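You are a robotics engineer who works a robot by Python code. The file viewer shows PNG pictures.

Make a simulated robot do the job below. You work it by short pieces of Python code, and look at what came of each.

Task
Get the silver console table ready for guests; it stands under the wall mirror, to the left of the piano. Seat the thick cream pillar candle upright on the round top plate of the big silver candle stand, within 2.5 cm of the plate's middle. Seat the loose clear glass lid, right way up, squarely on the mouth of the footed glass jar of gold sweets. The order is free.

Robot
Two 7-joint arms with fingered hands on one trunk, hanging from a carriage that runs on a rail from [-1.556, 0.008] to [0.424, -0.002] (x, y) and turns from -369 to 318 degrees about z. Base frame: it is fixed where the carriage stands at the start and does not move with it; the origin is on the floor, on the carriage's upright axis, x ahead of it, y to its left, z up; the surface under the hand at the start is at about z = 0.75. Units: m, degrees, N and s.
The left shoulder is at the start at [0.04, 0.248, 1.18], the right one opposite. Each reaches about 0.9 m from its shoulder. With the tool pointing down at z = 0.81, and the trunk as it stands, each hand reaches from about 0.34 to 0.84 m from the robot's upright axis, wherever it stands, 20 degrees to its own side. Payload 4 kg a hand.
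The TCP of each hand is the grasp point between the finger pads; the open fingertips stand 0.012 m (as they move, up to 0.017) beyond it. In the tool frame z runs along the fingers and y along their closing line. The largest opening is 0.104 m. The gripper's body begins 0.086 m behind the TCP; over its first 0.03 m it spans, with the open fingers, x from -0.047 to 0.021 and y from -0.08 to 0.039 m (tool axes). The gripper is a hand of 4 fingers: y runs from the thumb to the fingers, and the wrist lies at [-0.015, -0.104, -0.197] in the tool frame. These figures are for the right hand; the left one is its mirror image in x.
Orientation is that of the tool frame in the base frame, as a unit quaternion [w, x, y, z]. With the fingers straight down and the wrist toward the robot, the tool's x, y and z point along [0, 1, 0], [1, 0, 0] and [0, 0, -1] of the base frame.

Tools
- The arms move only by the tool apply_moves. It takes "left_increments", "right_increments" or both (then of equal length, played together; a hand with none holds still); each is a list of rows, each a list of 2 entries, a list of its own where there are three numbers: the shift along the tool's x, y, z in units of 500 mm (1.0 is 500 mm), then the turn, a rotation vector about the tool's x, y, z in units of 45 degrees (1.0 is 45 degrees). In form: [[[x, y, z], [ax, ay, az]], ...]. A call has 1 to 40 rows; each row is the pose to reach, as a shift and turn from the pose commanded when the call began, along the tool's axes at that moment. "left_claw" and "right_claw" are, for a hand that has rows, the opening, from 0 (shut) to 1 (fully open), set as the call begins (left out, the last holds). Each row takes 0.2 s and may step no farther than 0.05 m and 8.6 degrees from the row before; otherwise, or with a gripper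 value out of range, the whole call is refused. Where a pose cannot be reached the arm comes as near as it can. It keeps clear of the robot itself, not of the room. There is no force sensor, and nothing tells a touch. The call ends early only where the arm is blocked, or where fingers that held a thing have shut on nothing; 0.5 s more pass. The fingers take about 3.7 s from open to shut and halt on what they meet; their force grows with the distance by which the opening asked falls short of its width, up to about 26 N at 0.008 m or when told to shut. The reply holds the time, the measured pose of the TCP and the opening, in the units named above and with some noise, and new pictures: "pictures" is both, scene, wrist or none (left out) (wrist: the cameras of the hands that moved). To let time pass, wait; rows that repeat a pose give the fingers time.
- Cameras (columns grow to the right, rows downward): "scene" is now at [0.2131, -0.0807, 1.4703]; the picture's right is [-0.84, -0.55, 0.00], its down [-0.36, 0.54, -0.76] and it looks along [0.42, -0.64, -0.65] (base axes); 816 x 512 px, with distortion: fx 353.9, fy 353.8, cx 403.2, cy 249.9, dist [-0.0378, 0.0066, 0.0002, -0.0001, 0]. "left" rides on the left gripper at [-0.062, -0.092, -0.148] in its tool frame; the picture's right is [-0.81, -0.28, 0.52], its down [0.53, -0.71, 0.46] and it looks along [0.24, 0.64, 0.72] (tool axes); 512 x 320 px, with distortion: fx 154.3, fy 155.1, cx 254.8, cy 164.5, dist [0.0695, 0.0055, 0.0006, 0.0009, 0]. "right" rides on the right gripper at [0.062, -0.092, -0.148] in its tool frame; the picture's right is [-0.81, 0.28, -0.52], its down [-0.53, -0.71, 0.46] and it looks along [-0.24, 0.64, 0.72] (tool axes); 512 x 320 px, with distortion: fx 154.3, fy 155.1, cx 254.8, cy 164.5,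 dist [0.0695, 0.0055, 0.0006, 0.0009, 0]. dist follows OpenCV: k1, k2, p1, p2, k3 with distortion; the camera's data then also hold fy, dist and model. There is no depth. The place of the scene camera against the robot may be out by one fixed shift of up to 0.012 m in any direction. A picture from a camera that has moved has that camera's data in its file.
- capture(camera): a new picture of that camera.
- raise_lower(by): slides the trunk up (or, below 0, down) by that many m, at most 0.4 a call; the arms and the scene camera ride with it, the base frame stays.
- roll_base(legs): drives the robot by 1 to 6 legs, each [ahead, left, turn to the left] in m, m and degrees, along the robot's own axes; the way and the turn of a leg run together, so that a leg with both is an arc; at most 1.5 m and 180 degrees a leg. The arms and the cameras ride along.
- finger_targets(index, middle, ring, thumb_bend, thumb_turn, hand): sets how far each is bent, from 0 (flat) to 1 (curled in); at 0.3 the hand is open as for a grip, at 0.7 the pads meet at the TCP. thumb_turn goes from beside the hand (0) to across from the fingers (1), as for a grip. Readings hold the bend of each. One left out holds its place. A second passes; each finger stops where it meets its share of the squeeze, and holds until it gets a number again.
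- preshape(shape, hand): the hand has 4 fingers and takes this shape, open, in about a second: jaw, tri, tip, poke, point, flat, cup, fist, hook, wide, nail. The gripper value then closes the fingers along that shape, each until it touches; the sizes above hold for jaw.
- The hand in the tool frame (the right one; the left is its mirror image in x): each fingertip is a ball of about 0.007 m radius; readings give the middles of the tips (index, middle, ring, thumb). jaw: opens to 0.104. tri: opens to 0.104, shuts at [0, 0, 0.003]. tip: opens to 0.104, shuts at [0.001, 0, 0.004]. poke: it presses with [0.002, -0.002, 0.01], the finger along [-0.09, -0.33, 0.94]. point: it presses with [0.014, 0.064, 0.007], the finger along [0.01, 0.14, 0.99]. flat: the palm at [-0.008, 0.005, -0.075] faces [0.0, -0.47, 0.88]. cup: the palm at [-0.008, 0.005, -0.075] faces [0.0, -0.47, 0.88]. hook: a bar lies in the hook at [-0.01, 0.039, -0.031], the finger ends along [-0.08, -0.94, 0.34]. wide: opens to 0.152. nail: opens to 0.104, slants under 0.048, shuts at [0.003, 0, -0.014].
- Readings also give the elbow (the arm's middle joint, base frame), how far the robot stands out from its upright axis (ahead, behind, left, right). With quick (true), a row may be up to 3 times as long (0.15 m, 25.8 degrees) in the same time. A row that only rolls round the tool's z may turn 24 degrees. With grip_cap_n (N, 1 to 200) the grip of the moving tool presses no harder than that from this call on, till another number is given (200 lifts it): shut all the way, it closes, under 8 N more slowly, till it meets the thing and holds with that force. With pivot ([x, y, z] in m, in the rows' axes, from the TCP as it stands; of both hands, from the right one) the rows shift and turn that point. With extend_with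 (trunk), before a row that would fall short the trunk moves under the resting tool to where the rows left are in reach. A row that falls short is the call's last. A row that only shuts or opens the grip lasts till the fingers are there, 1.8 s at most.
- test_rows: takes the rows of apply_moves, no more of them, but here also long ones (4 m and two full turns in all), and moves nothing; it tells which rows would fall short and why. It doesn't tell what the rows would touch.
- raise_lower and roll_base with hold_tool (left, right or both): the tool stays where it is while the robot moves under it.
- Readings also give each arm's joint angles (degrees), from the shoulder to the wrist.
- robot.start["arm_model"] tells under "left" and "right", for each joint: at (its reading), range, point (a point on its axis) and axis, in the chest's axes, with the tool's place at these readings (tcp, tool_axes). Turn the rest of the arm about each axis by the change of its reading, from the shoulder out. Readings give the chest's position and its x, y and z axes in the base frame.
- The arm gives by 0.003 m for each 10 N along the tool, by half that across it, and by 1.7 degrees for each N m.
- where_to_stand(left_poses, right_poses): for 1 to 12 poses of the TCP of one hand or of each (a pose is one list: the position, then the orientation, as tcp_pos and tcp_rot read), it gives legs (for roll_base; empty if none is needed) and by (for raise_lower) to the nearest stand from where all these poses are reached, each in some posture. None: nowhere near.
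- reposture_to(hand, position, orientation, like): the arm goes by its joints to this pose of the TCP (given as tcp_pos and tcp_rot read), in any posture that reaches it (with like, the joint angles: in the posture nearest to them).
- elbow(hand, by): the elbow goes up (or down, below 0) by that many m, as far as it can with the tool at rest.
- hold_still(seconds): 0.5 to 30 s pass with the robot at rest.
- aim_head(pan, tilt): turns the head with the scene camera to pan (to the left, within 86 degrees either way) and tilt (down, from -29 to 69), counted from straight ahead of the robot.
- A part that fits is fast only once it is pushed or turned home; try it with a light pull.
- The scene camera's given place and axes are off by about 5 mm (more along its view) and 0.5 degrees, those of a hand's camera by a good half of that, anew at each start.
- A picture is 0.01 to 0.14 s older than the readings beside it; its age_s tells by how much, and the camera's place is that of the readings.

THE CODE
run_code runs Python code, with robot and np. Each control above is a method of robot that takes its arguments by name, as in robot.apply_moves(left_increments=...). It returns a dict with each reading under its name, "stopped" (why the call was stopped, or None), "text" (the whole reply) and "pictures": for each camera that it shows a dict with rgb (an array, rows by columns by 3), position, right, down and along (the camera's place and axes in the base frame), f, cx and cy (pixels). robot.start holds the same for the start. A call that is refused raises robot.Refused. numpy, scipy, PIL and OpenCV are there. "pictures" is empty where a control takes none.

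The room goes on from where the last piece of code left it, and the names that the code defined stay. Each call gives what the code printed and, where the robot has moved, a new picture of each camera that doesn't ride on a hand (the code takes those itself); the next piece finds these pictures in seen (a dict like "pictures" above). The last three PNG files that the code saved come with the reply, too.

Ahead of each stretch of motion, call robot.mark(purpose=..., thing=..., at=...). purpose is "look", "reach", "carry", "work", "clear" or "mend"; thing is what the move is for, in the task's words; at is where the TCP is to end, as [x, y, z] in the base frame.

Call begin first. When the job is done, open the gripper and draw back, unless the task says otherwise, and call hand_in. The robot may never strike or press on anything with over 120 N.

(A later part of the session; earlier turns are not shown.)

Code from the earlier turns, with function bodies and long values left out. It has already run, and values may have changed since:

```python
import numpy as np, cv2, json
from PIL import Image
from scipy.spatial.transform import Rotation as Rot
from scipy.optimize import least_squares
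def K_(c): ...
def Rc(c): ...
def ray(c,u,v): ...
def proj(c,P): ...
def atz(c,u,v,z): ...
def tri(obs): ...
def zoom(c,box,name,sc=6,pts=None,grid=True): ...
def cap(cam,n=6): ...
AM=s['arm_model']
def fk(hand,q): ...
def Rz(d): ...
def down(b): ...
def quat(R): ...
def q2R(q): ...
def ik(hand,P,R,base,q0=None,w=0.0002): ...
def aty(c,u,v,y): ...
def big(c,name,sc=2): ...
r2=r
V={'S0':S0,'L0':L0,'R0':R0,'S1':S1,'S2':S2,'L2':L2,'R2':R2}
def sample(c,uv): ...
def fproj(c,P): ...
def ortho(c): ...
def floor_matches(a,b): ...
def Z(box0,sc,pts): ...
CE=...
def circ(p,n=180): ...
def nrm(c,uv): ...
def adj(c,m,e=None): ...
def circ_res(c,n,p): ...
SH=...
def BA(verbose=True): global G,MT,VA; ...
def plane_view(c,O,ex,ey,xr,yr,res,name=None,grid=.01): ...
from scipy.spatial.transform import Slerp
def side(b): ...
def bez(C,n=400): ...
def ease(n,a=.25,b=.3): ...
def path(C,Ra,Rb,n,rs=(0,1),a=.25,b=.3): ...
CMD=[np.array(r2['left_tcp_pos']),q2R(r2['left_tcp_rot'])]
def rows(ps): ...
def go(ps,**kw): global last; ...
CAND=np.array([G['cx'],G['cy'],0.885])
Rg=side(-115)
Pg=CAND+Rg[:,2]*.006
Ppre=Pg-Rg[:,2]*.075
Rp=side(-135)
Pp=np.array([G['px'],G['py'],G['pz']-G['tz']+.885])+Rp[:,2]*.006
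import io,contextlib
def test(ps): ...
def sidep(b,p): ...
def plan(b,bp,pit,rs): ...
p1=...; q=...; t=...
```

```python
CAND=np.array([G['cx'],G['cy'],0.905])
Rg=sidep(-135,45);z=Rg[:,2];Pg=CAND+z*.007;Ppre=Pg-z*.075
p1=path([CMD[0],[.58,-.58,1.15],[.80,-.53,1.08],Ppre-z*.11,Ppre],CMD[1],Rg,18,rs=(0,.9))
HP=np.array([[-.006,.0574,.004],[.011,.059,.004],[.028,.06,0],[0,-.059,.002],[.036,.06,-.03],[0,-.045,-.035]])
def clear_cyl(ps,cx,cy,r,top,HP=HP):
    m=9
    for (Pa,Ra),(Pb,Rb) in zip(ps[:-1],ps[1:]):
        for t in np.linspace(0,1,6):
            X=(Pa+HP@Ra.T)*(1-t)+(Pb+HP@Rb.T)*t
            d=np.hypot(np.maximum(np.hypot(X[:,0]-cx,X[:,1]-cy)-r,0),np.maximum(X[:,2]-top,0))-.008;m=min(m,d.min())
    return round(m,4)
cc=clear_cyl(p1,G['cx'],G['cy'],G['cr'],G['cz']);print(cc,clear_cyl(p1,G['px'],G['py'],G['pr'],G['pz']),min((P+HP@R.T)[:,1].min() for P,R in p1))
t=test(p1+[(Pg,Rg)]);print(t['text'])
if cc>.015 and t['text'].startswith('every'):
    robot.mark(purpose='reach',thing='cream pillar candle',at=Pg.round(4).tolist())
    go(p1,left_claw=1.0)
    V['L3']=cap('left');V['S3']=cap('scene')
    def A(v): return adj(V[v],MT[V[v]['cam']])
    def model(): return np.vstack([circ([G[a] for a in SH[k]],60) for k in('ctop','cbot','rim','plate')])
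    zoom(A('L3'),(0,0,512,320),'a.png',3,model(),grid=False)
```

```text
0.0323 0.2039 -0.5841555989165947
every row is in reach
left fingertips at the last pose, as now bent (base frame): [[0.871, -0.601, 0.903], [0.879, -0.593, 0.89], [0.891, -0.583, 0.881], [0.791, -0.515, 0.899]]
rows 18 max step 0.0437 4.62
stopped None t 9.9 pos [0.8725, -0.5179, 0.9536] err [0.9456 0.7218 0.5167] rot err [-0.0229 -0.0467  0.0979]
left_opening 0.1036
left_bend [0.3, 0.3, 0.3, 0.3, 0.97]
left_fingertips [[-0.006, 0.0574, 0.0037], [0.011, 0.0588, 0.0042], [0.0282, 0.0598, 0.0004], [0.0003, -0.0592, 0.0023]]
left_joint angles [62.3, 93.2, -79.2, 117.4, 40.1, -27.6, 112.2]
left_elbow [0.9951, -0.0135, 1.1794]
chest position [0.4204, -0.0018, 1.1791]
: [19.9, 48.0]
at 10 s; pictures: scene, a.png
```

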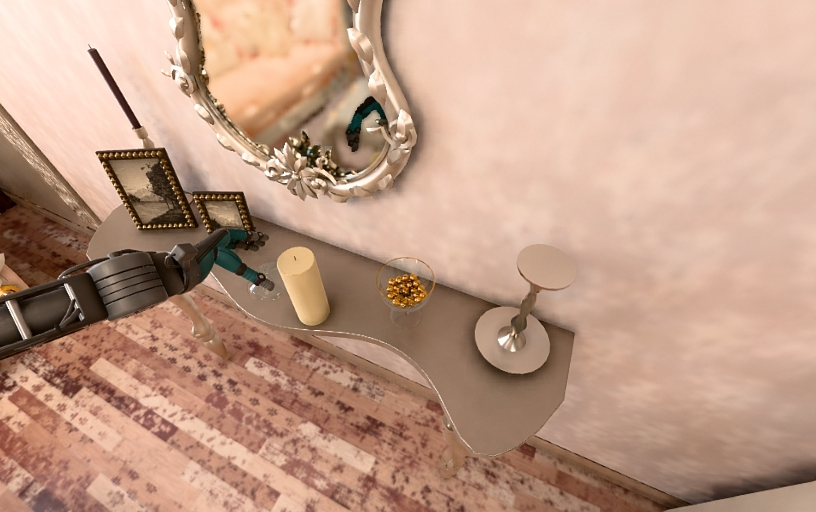

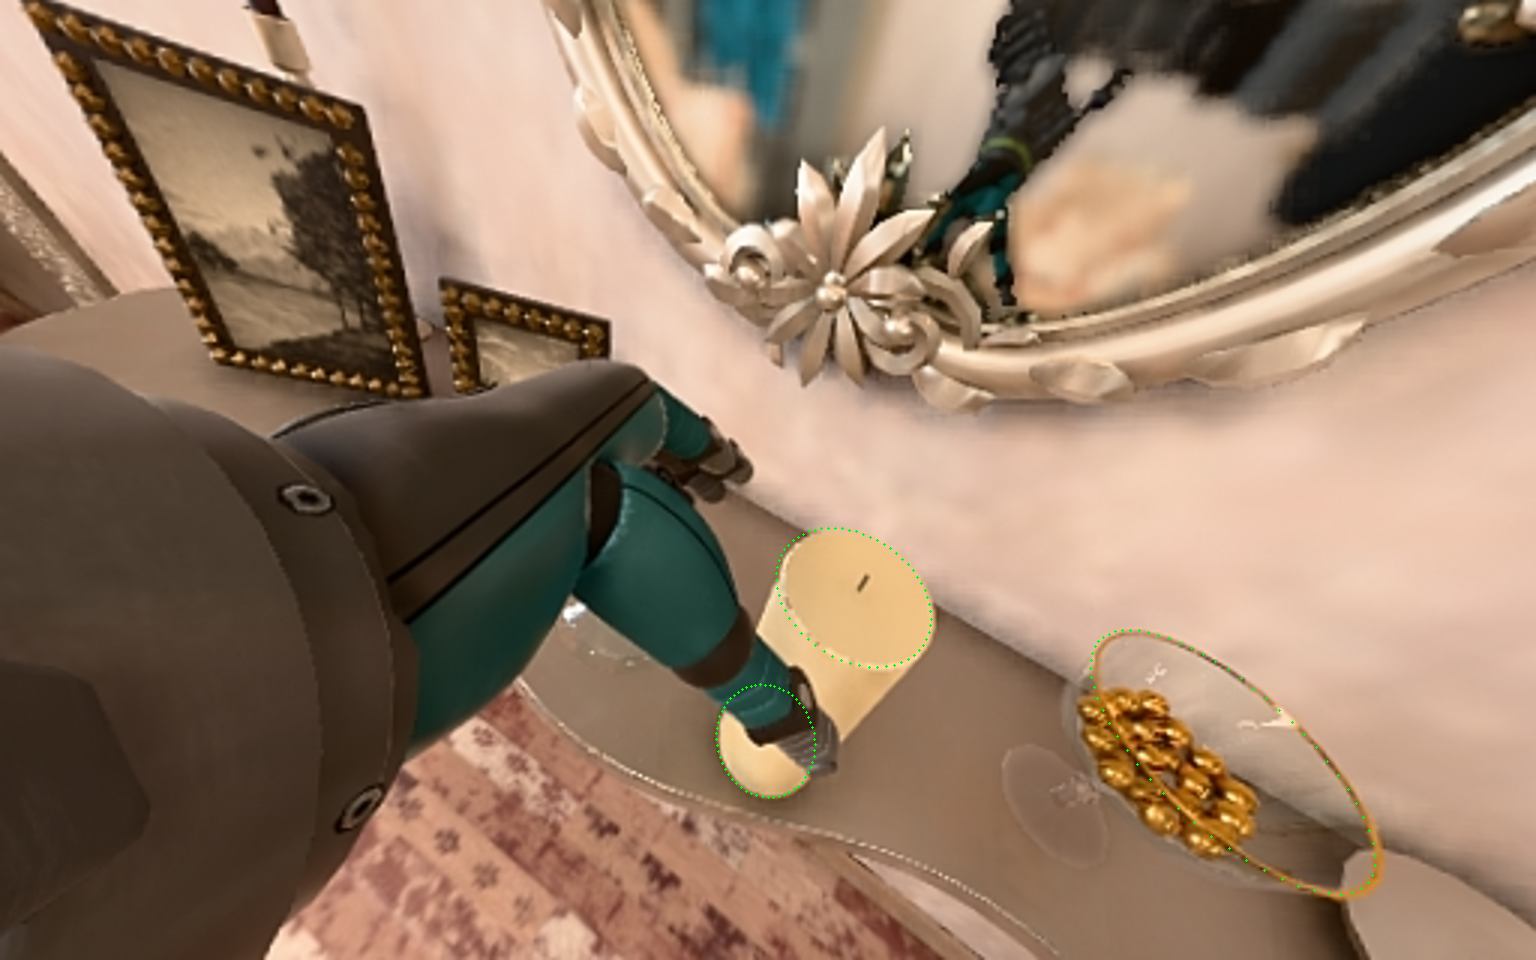

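```python
def line(P,n,R=None,**k): return path([CMD[0],P],CMD[1],CMD[1] if R is None else R,n,**k)
def hold(n=1): return [(CMD[0].copy(),CMD[1].copy())]*n
CMD[0]=CMD[0]+np.array([.0007,.0005,.0004])
go(line(Pg,4))
V['L4']=cap('left');V['S4']=cap('scene')
go(hold(1),left_claw=0.0)
V['L5']=cap('left');V['S5']=cap('scene');r5=last
zoom(A('L5'),(130,90,370,300),'a.png',5,model())
zoom(A('S5'),(230,210,360,340),'b.png',8,model())
```

```text
rows 4 max step 0.0229 0.0
stopped None t 11.1 pos [0.833, -0.5556, 0.8983] err [-1.0544  0.5218 -1.7503] rot err [-0.0229 -0.0467  0.0979]
left_opening 0.1036
left_bend [0.3, 0.3, 0.3, 0.3, 0.97]
left_fingertips [[-0.006, 0.0574, 0.0037], [0.011, 0.0588, 0.0042], [0.0282, 0.0598, 0.0004], [0.0003, -0.0592, 0.0023]]
left_joint angles [58.6, 81.5, -80.4, 111.5, 25.3, -30.5, 124.5]
left_elbow [0.993, -0.0668, 1.1424]
chest position [0.4203, -0.0018, 1.1791]
: [19.9, 48.0]
rows 1 max step 0 0
stopped None t 13.2 pos [0.8329, -0.5552, 0.8988] err [-1.1544  0.9218 -1.2503] rot err [-0.0061 -0.2018 -0.0237]
left_opening 0.062
left_bend [0.46, 0.45, 0.48, 0.47, 0.99]
left_fingertips [[-0.0068, 0.038, 0.0039], [0.0109, 0.0403, 0.0035], [0.0276, 0.0373, -0.0003], [-0.0006, -0.0405, 0.0024]]
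left_joint angles [58.7, 81.6, -80.4, 111.7, 25.2, -30.6, 124.5]
left_elbow [0.9928, -0.0674, 1.1442]
chest position [0.4203, -0.0016, 1.1791]
: [19.9, 48.0]
at 13 s; pictures: scene, a.png, b.png
```

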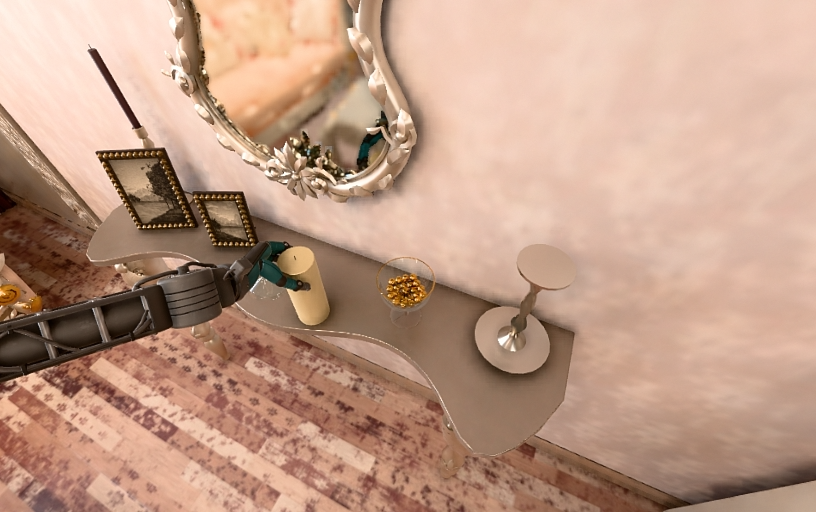

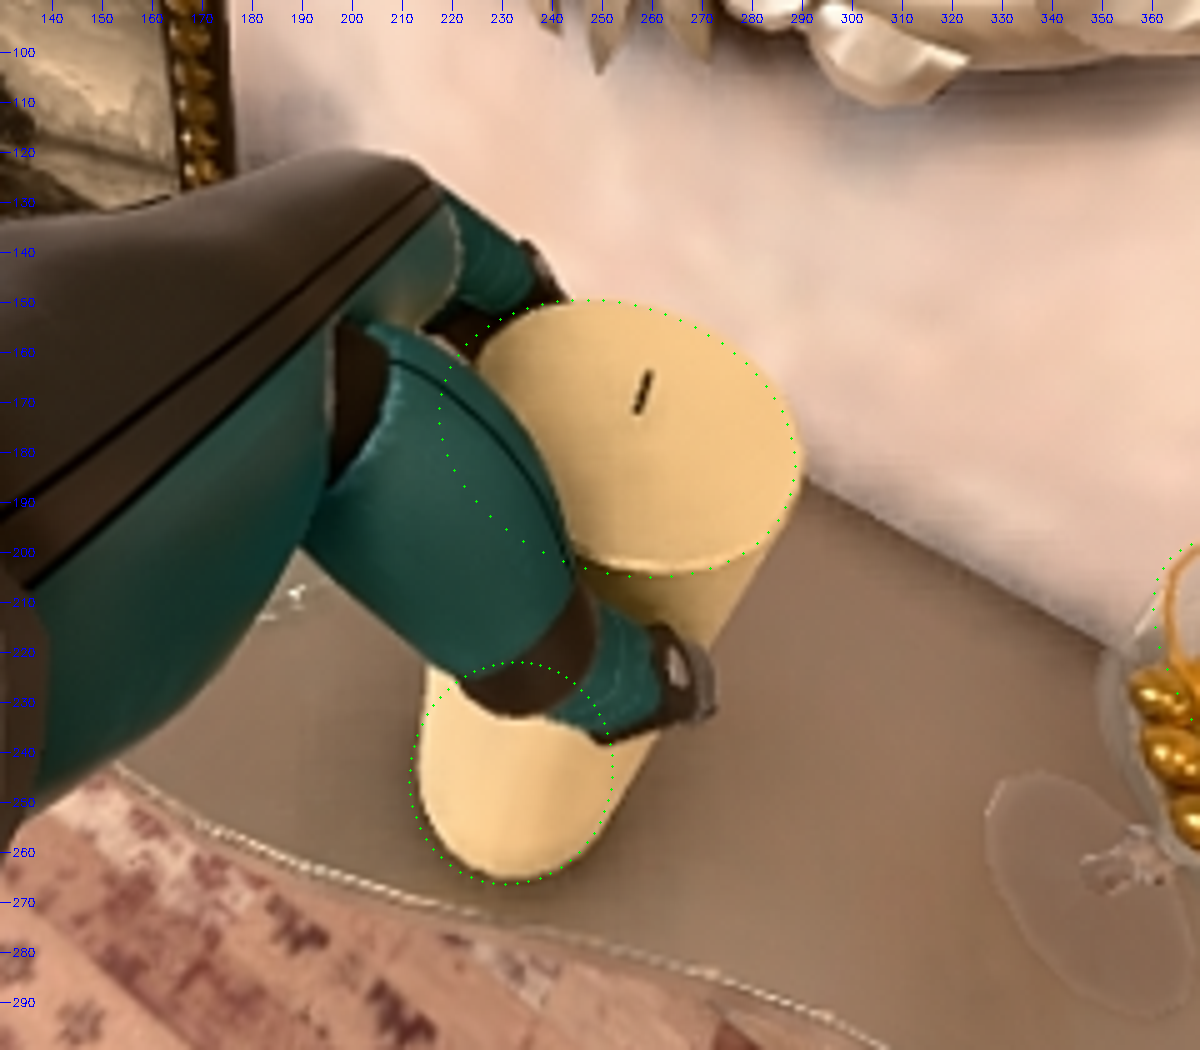

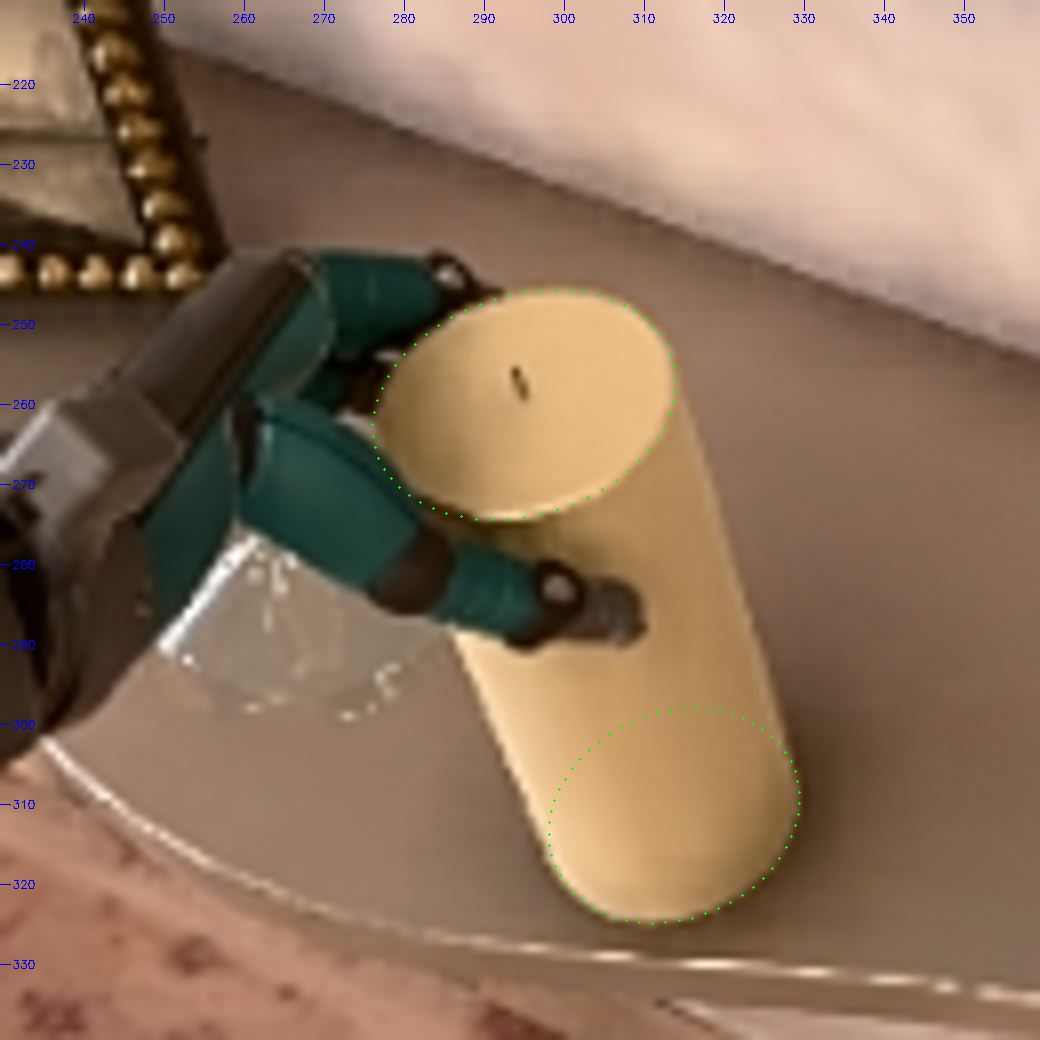

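```python
Rp=sidep(-140,45)
Pm5=np.array(r5['left_tcp_pos']);Rm5=q2R(r5['left_tcp_rot'])
bot_t=Rm5.T@(np.array([G['cx'],G['cy'],G['tz']])-Pm5)
Pp=np.array([G['px'],G['py'],G['pz']])-Rp@bot_t;print(Pp)
robot.mark(purpose='carry',thing='cream pillar candle',at=Pp.round(4).tolist())
go(line(CMD[0]+[0,0,.05],4,a=.7,b=.2))
V['L6']=cap('left');V['S6']=cap('scene');r6=last
def crop(c,box,sc): return np.array(Image.fromarray(c['rgb']).crop(box).resize(((box[2]-box[0])*sc,(box[3]-box[1])*sc),Image.BICUBIC))
b=(190,130,310,280)
a5,a6=crop(V['L5'],b,5),crop(V['L6'],b,5)
Image.fromarray(np.hstack([a5,a6,np.dstack([a5[...,1],a6[...,1],a6[...,1]])])).save('a.png')
```

```text
[ 0.405  -0.6642  1.1639]
rows 4 max step 0.0174 0.0
stopped None t 14.5 pos [0.8343, -0.5542, 0.9517] err [0.2456 1.9218 1.6497] rot err [-0.0634  0.0512  0.081 ]
left_opening 0.0553
left_bend [0.49, 0.45, 0.47, 0.5, 1.0]
left_fingertips [[-0.0058, 0.0344, 0.0039], [0.0119, 0.0389, 0.0043], [0.0279, 0.038, -0.0006], [0.0006, -0.0389, 0.0025]]
left_joint angles [62.7, 84.5, -77.3, 115.0, 36.9, -34.4, 115.2]
left_elbow [0.996, -0.0548, 1.1549]
chest position [0.4198, -0.0014, 1.1806]
: [19.9, 48.0]
at 15 s; pictures: scene, a.png
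```

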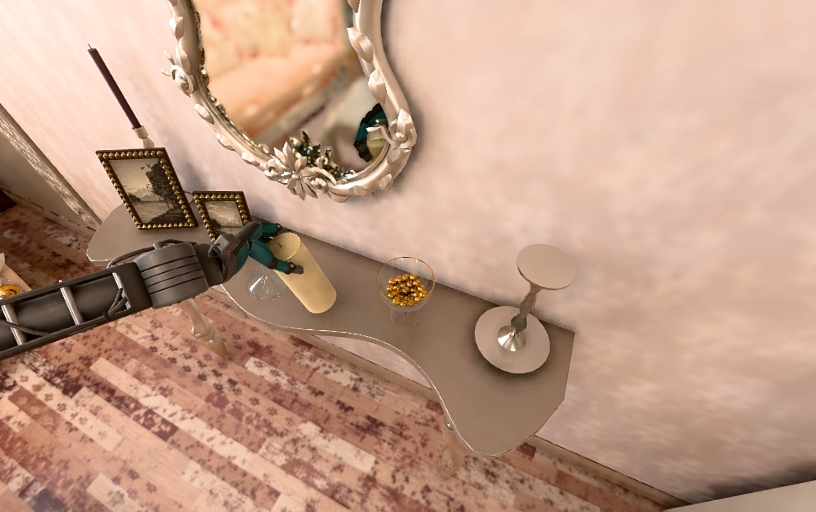

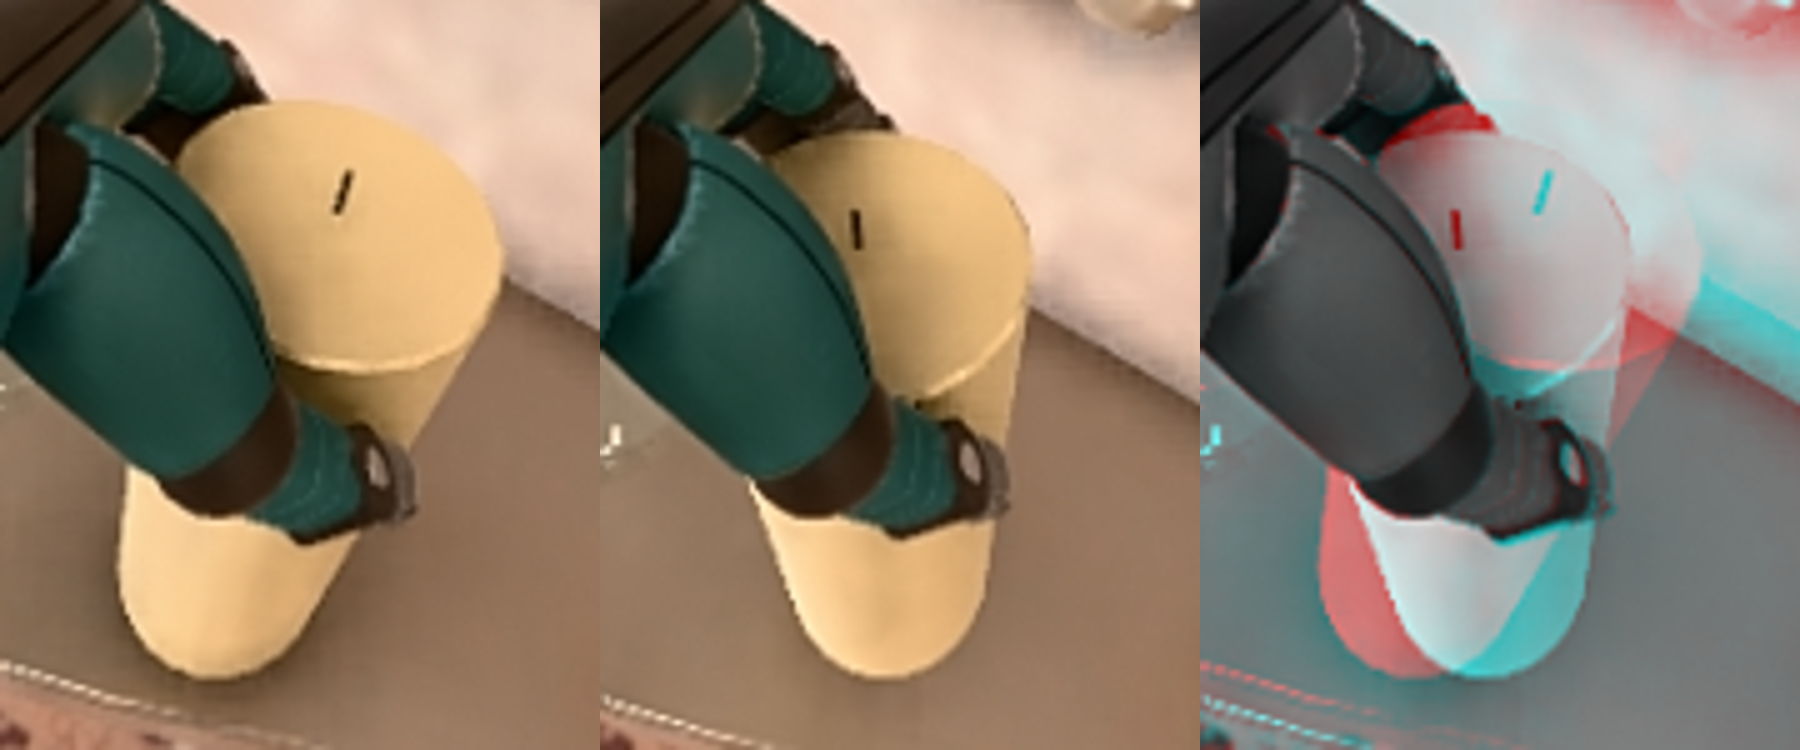

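```python
V['L7']=cap('left');V['S7']=cap('scene')
r=robot.capture(camera='left');print(r['text'][:600])
print(np.abs(V['L7']['f32']-V['L6']['f32'])[130:280,190:310].max())
zoom(V['L7'],(190,135,310,280),'a.png',8)
zoom(V['S7'],(230,210,350,325),'b.png',10)
a6,a7=crop(V['L6'],b,5),crop(V['L7'],b,5)
Image.fromarray(np.dstack([a6[...,1],a7[...,1],a7[...,1]])).save('c.png')
```

```text
taken
20.166672
at 15 s; pictures: a.png, b.png, c.png
```

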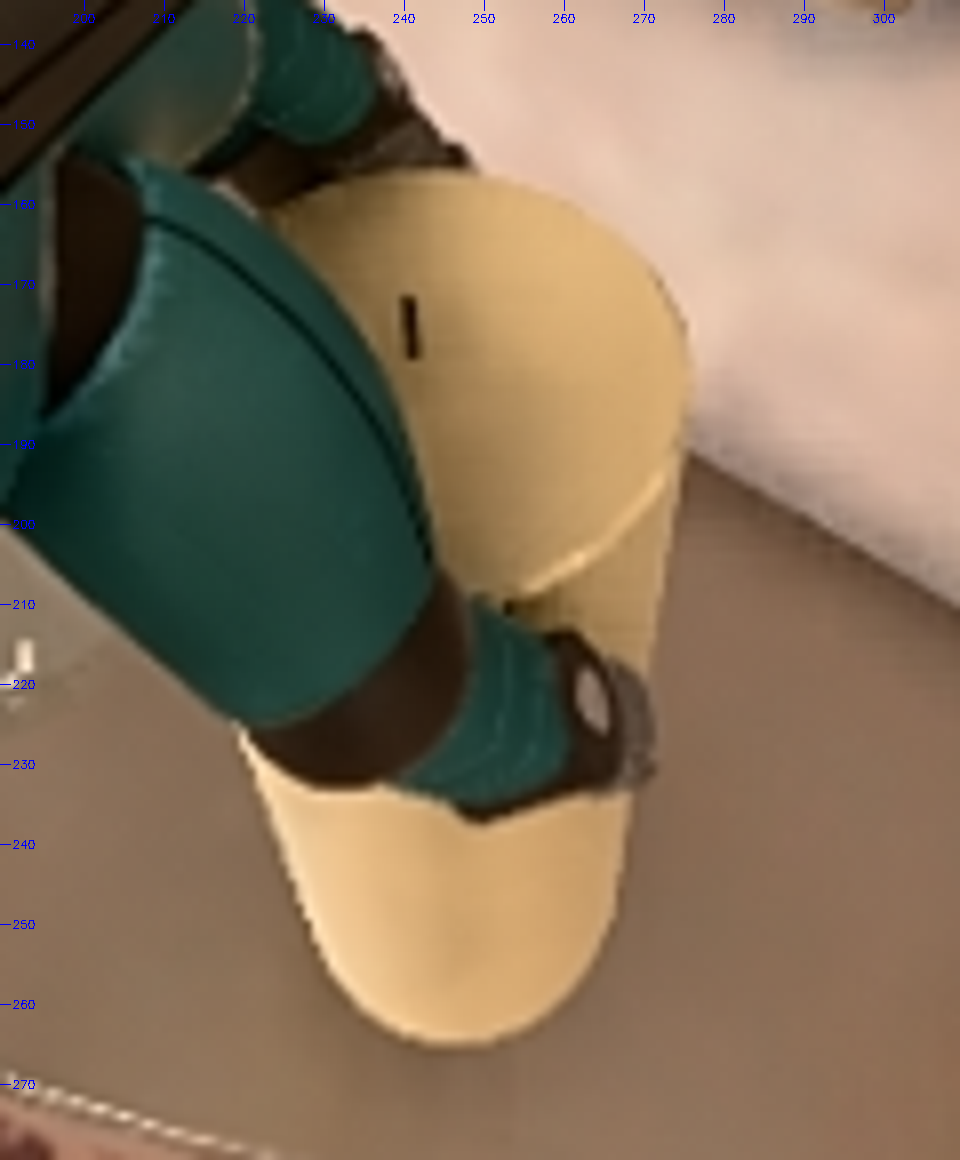

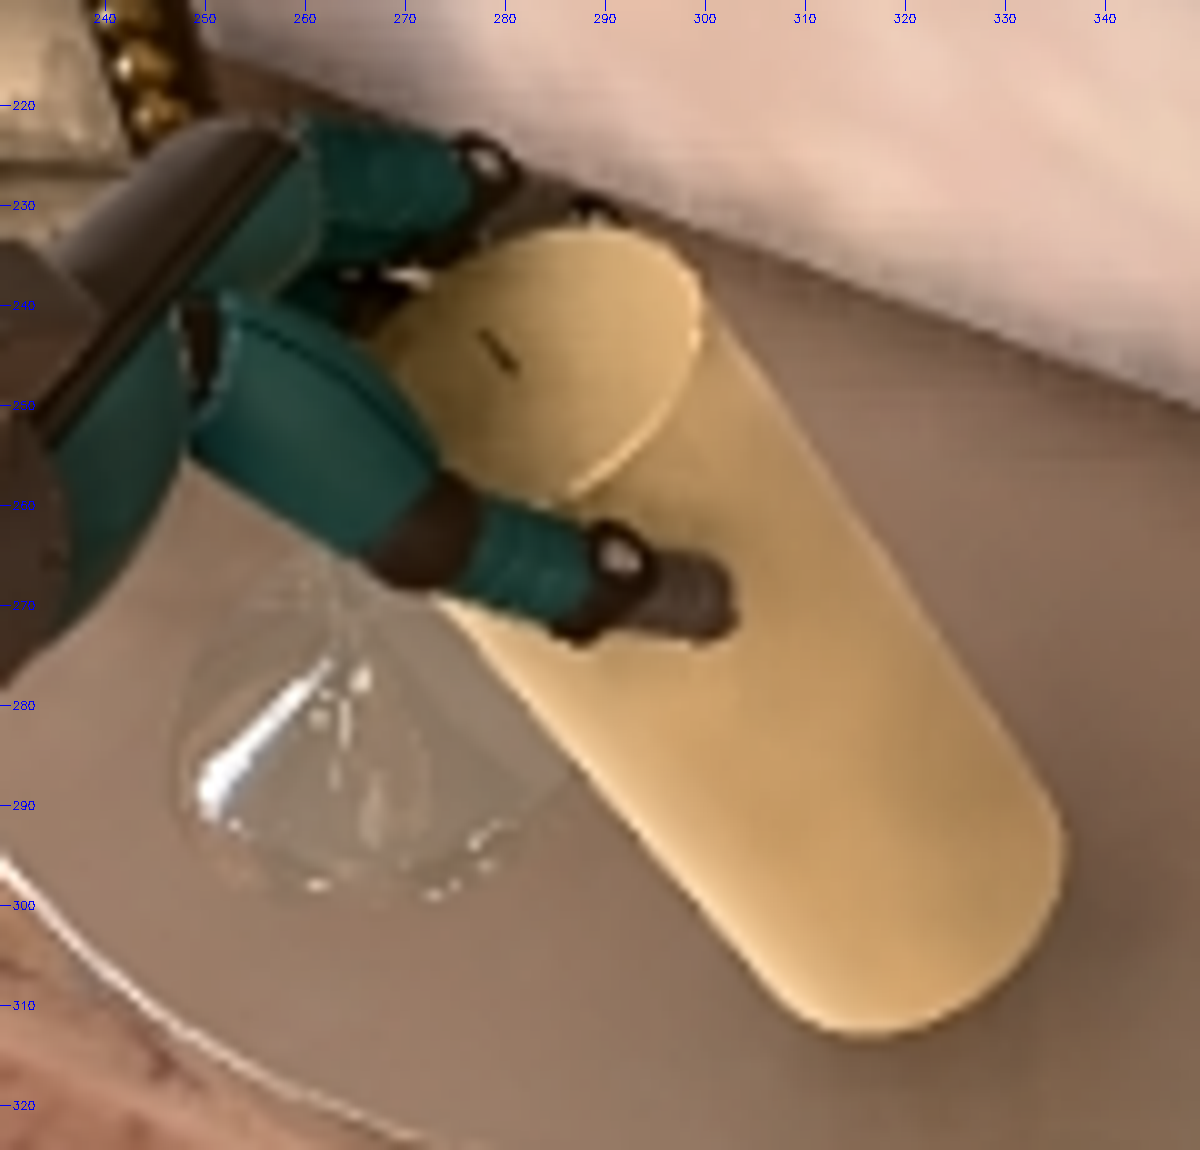

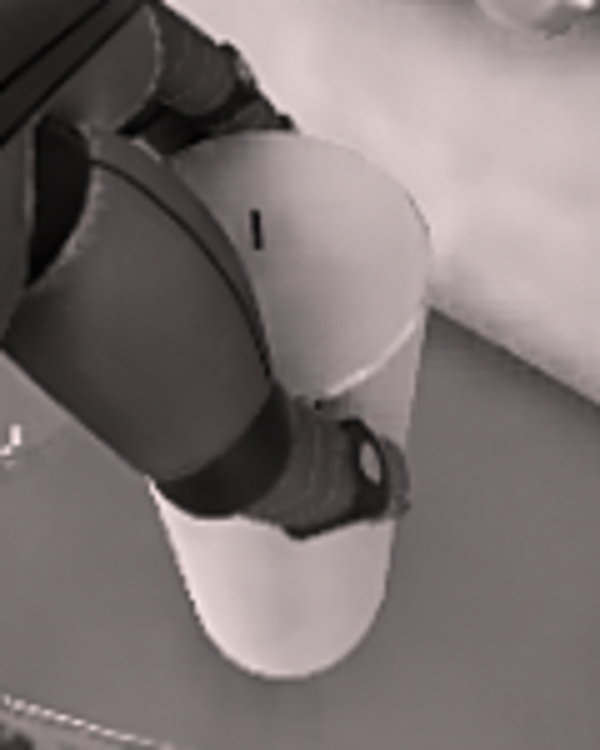

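```python
def gold(c,uv):
    v=sample(c,uv);return (v[...,0]-v[...,2])/(v.sum(-1)/3+20)
def rim_pts(v,w=4):
    c=A(v);P=circ([G[a] for a in SH['rim']],60);uv=fproj(c,P);t=np.roll(uv,-1,0)-np.roll(uv,1,0);n=np.c_[t[:,1],-t[:,0]];n/=np.linalg.norm(n,axis=1)[:,None]
    s_=np.arange(-w-3,w+3.01,.1);out=[];H,W=c['rgb'].shape[:2]
    for p,nn in zip(uv,n):
        if not(8<p[0]<W-8 and 8<p[1]<H-8): continue
        g=gold(c,p+s_[:,None]*nn);i=g.argmax();base=np.median(g)
        if abs(s_[i])>w or g[i]-base<.15 or base>.5: continue
        k=g>base+.5*(g[i]-base)
        if np.ptp(s_[k])>3.5: continue
        out.append(p+nn*np.average(s_[k],weights=g[k]-base))
    return np.array(out)
for v in('L3','L4','L6'):
    p=rim_pts(v);print(v,len(p));CE['rim'][v]=p[::2]
def edge_pts(c,P,w=3,thr=8):
    uv=fproj(c,P);t=np.gradient(uv,axis=0);n=np.c_[t[:,1],-t[:,0]];n/=np.linalg.norm(n,axis=1)[:,None];s_=np.arange(-w,w+.01,.1);out=[]
    for p,nn in zip(uv,n):
        g=np.linalg.norm(np.gradient(sample(c,p+s_[:,None]*nn),.1,axis=0),axis=1);i=g.argmax()
        if 2<i<len(s_)-3 and g[i]>thr: out.append(p+nn*s_[i])
    return np.array(out)
CE['ctop']['L3']=edge_pts(A('L3'),circ([G[a] for a in SH['ctop']],24),2.5,25)
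CE['ctop']['L5']=Z((130,90),5,[(480,355),(520,318),(600,300),(680,315),(760,365),(802,445),(775,530),(720,565),(660,573),(600,565)])
CE['cbot']['L5']=Z((130,90),5,[(419,780),(430,830),(465,867),(510,879),(560,867),(592,838)])
CE['rim']['L5']=rim_pts('L5')[::2]
ALL=dict(V)
def A(v): return adj(ALL[v],MT[ALL[v]['cam']])
V={k:ALL[k] for k in('S0','L0','R0','S1','S2','L2','R2','L3','L4','L5','L6')}
G0=dict(G);BA()
def fit_cyl(obs,x0):
    H=G['cz']-G['tz'];r=G['cr']
    def geo(x):
        ax=np.array([x[3],x[4],1.]);ax/=np.linalg.norm(ax);e1=np.cross(ax,[0,1,0]);e1/=np.linalg.norm(e1);return x[:3],ax,e1,np.cross(ax,e1)
    N=[nrm(c,p) for c,k,p in obs]
    def f(x):
        B,ax,e1,e2=geo(x);M=np.array([e1,e2,ax]);o=[]
        for (c,k,p),n in zip(obs,N):
            cc={'R':c['R']@M.T,'position':M@(c['position']-B),'f':c['f']}
            if k=='side':
                d=n@cc['R'];q=cc['position'];o.append((np.abs(q[0]*d[:,1]-q[1]*d[:,0])/np.hypot(d[:,0],d[:,1])-r)*c['f']/np.linalg.norm(q-[0,0,H/2]))
            else: o.append(circ_res(cc,n,np.array([0,0,H if k=='top' else 0,r])))
        return np.concatenate(o)
    s_=least_squares(f,x0,loss='soft_l1',f_scale=.4,x_scale=.01);B,ax,e1,e2=geo(s_.x)
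    print('bottom',B,'axis',ax,'tilt',np.degrees(np.arccos(ax[2])).round(2),'rms',np.sqrt(np.mean(s_.fun**2)).round(2))
    return B,ax
def cyl_pts(B,ax,n=50):
    e1=np.cross(ax,[0,1,0]);e1/=np.linalg.norm(e1);M=np.array([e1,np.cross(ax,e1),ax])
    return np.vstack([circ([0,0,h,G['cr']],n) for h in(0,G['cz']-G['tz'])])@M+B
hl={'top':Z((190,135),8,[(280,205),(350,177),(430,168),(520,183),(610,233),(670,300),(692,380),(670,475),(610,545),(530,593)]),
'bot':Z((190,135),8,[(332,970),(380,1026),(455,1048),(530,1032),(585,985),(612,925)]),
'side':Z((190,135),8,[(248,760),(280,842),(310,918),(680,505),(665,590),(655,650),(630,815),(620,880)])}
sl={'top':Z((230,210),10,[(440,277),(510,240),(595,226),(660,243),(701,300),(680,385),(630,455),(575,495)]),
'bot':Z((230,210),10,[(795,1013),(870,1038),(950,1018),(1020,962),(1060,890),(1064,845)]),
'side':Z((230,210),10,[(480,660),(600,795),(740,953),(780,420),(900,583),(1020,752)])}
B7,ax7=fit_cyl([(A('L7'),k,p) for k,p in hl.items()]+[(A('S7'),k,p) for k,p in sl.items()],[.8,-.57,.8,.2,.2])
Pm6=np.array(r6['left_tcp_pos']);Rm6=q2R(r6['left_tcp_rot'])
bot_t=Rm6.T@(B7-Pm6);ax_t=Rm6.T@ax7;print('tool',bot_t,ax_t,'top',bot_t+ax_t*(G['cz']-G['tz']))
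for f in r6['left_fingertips']:
    d=np.array(f)-bot_t;h=d@ax_t;print('below top',round(G['cz']-G['tz']-h,4),'radial',np.linalg.norm(d-h*ax_t).round(4),d-h*ax_t)
zoom(A('L7'),(190,135,310,280),'a.png',6,cyl_pts(B7,ax7))
```

```text
L3 41
L4 38
L6 35
cx=0.8372(1.2) cy=-0.5543(1.2) cz=0.9349(1.3) cr=0.0358(0.2) tz=0.7499(1.5) jx=0.6418(1.1) jy=-0.6343(1.0) jz=0.8849(1.3) jr=0.0575(0.2) px=0.4084(1.0) py=-0.6629(1.2) pz=1.0156(1.5) pr=0.0460(0.2) bz=0.7744(1.8) br=0.0778(0.3) c1x=0.2809(1.1) c1y=-0.7451(1.4)
scene [3.4999 2.5955 5.8093] [0.4373 0.3668 0.033 ]
left [ 1.5441  0.9908 -0.6594] [ 0.0178 -0.4438 -0.0248]
right [ 5.5422 -0.0562 -5.0956] [ 0.2022 -0.2427  0.023 ]
{('ctop', 'S0'): 0.87, ('ctop', 'S2'): 0.61, ('ctop', 'L0'): 0.57, ('ctop', 'L2'): 0.83, ('ctop', 'R0'): 1.1, ('ctop', 'L3'): 1.43, ('ctop', 'L5'): 1.14, ('cbot', 'S0'): 0.31, ('cbot', 'S2'): 0.41, ('cbot', 'L0'): 0.51, ('cbot', 'L2'): 0.33, ('cbot', 'R0'): 0.33, ('cbot', 'L5'): 0.8, ('rim', 'S0'): 0.63, ('rim', 'S2'): 0.75, ('rim', 'L0'): 0.38, ('rim', 'L3'): 0.31, ('rim', 'L4'): 0.29, ('rim', 'L6'): 0.23, ('rim', 'L5'): 0.37, ('plate', 'S0'): 0.47, ('plate', 'S2'): 0.82, ('plate', 'L2'): 0.73, ('base', 'S0'): 0.57, ('base', 'S2'): 0.65, ('base', 'L2'): 0.46, ('base', 'R0'): 0.62, ('c1', 'S0'): 0.15, ('c1', 'S2'): 0.31, ('c1', 'L2'): 0.74, ('c1', 'R0'): 0.96, ('c1', 'R2'): 1.02, ('c1', 'S1'): 0.59, ('fl', 'S0', 'L0'): 0.11, ('fl', 'S0', 'R0'): 0.1, ('fl', 'S0', 'S2'): 0.12, ('fl', 'S0', 'L2'): 0.11, ('fl', 'L0', 'R0'): 0.11, ('fl', 'L0', 'S2'): 0.12, ('fl', 'L0', 'L2'): 0.14, ('fl', 'L0', 'R2'): 0.1, ('fl', 'R0', 'S2'): 0.09, ('fl', 'R0', 'L2'): 0.09, ('fl', 'R0', 'R2'): 0.15, ('fl', 'S1', 'R2'): 0.32, ('fl', 'S2', 'L2'): 0.1, ('fl', 'L2', 'R2'): 0.19, ('m', 'scene'): 0.72, ('m', 'left'): 0.88, ('m', 'right'):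 1.44, 'e': 0.55}
[[ 0.4895  0.5272 -0.13    0.4256 -0.3616  0.3405]
 [-0.1365  0.0881  0.1769  0.192   1.4156 -1.2798]
 [ 0.4086  0.1583  0.0837  0.1731 -0.6762  0.1067]
 [-0.3809 -0.2616  0.0416 -0.3412  0.8805 -0.6387]
 [-0.0488 -0.2039  0.1303  0.0569 -0.3359  0.2874]
 [ 0.9336  0.4555  0.1983 -0.382  -1.7268  0.1869]
 [ 0.0051 -0.1653 -0.3018  0.0293  0.4153 -0.0816]
 [-0.1335 -1.1593  0.0201 -0.1597 -0.5224  0.2595]
 [ 0.2664  0.2822 -0.6925  0.3252 -0.4027  0.0004]
 [-0.3908  0.1471  0.0985 -0.0115  0.6104  0.6897]
 [-0.2194  0.0669  0.0951  0.0532  0.1205 -0.0449]]
bottom [ 0.8166 -0.5665  0.7964] axis [0.1752 0.1275 0.9762] tilt 12.52 rms 0.28
tool [ 0.095  -0.0038  0.1247] [-0.5402  0.0342 -0.8409] top [-0.005   0.0025 -0.0309]
below top 0.0277 radial 0.0382 [-0.0158  0.0329  0.0115]
below top 0.0374 radial 0.038 [-0.0034  0.0377  0.0037]
below top 0.042 radial 0.0387 [ 0.0102  0.037  -0.005 ]
below top 0.0325 radial 0.0425 [-0.012  -0.0403  0.0061]
at 15 s; pictures: a.png
```

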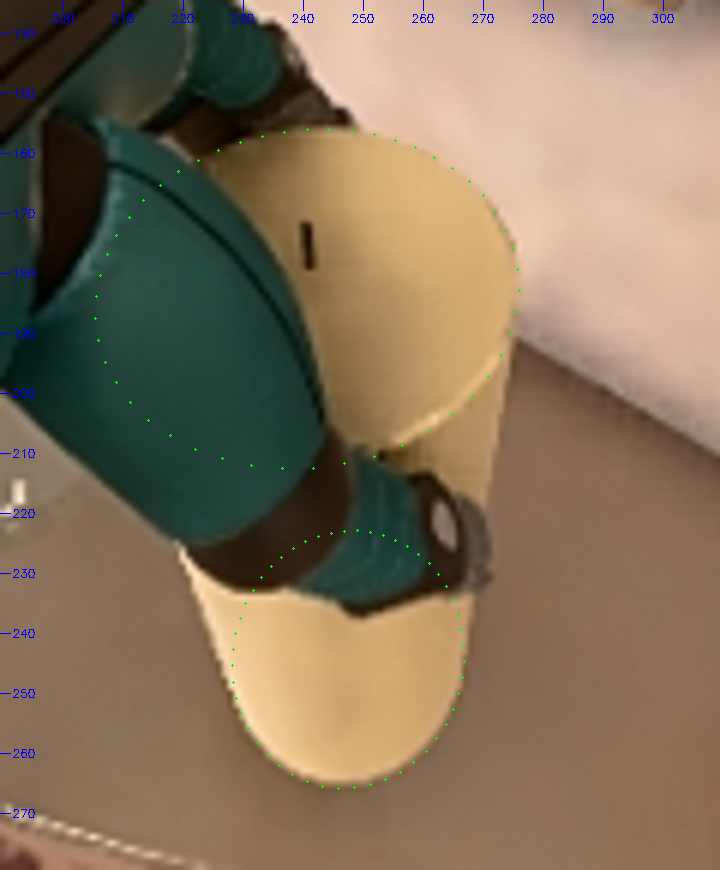

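```python
def upright(ax):
    v=np.cross(ax,[0,0,1.]);return Rot.from_rotvec(v/np.linalg.norm(v)*np.arcsin(np.linalg.norm(v))).as_matrix()
Rp=upright(ax7)@CMD[1]
PL=np.array([G['px'],G['py'],G['pz']])
Pp=PL-Rp@bot_t;print(Pp)
p2=path([CMD[0],CMD[0]+[0,0,.2],[.66,-.555,1.22],Pp+[.04,.035,.085],Pp+[0,0,.022]],CMD[1],Rp,19,rs=(0,.35),a=.3,b=.4)
for P,R in p2:
    B=P+R@bot_t;print(B.round(3),'to plate',np.linalg.norm((B-PL)[:2]).round(3),'min y',(P+HP@R.T)[:,1].min().round(3))
t=test(p2+[(Pp,Rp)]);print(t['text'])
if t['text'].startswith('every'):
    robot.mark(purpose='carry',thing='cream pillar candle',at=Pp.round(4).tolist())
    r8=go(p2)
    ALL['L8']=cap('left');ALL['S8']=cap('scene');ALL['R8']=cap('right')
    def held(r): 
        R=q2R(r['left_tcp_rot']);return np.array(r['left_tcp_pos'])+R@bot_t,R@ax_t
    pts=np.vstack([cyl_pts(*held(r8)),circ([G[a] for a in SH['plate']],50)])
    zoom(A('L8'),(190,135,310,280),'a.png',8,pts)
    zoom(A('S8'),(490,120,630,300),'b.png',7,pts)
    zoom(A('R8'),(40,0,160,80),'c.png',8,pts)
```

```text
[ 0.3984 -0.6709  1.1718]
[ 0.817 -0.568  0.8  ] to plate 0.42 min y -0.602
[ 0.819 -0.566  0.817] to plate 0.421 min y -0.602
[ 0.819 -0.564  0.844] to plate 0.422 min y -0.602
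[ 0.814 -0.561  0.877] to plate 0.418 min y -0.602
[ 0.802 -0.558  0.914] to plate 0.408 min y -0.603
[ 0.783 -0.556  0.948] to plate 0.39 min y -0.606
[ 0.758 -0.556  0.978] to plate 0.366 min y -0.609
[ 0.724 -0.561  1.003] to plate 0.331 min y -0.615
[ 0.687 -0.568  1.023] to plate 0.294 min y -0.621
[ 0.648 -0.576  1.039] to plate 0.255 min y -0.63
[ 0.608 -0.585  1.051] to plate 0.214 min y -0.639
[ 0.568 -0.597  1.06 ] to plate 0.173 min y -0.65
[ 0.529 -0.609  1.065] to plate 0.132 min y -0.663
[ 0.492 -0.622  1.067] to plate 0.094 min y -0.675
[ 0.461 -0.634  1.064] to plate 0.06 min y -0.688
[ 0.436 -0.646  1.058] to plate 0.032 min y -0.7
[ 0.419 -0.655  1.049] to plate 0.013 min y -0.709
[ 0.411 -0.661  1.041] to plate 0.003 min y -0.715
[ 0.408 -0.663  1.038] to plate 0.0 min y -0.717
every row is in reach
left fingertips at the last pose, as now bent (base frame): [[0.418, -0.701, 1.173], [0.431, -0.694, 1.163], [0.442, -0.682, 1.158], [0.369, -0.645, 1.168]]
rows 19 max step 0.0427 2.52
stopped None t 19.5 pos [0.3978, -0.6721, 1.1924] err [-0.5857 -1.2207 -1.4325] rot err [-0.0944  0.2908  0.0881]
left_opening 0.0555
left_bend [0.49, 0.45, 0.47, 0.5, 1.0]
left_fingertips [[-0.0058, 0.0344, 0.0039], [0.0119, 0.0389, 0.0043], [0.0279, 0.038, -0.0006], [0.0004, -0.0387, 0.0026]]
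left_joint angles [101.1, 6.1, -77.8, 73.2, 50.0, -89.4, 114.0]
left_elbow [0.6983, -0.3428, 1.2502]
chest position [0.4201, -0.0012, 1.1802]
: [19.9, 48.0]
at 20 s; pictures: scene, a.png, b.png, c.png
```

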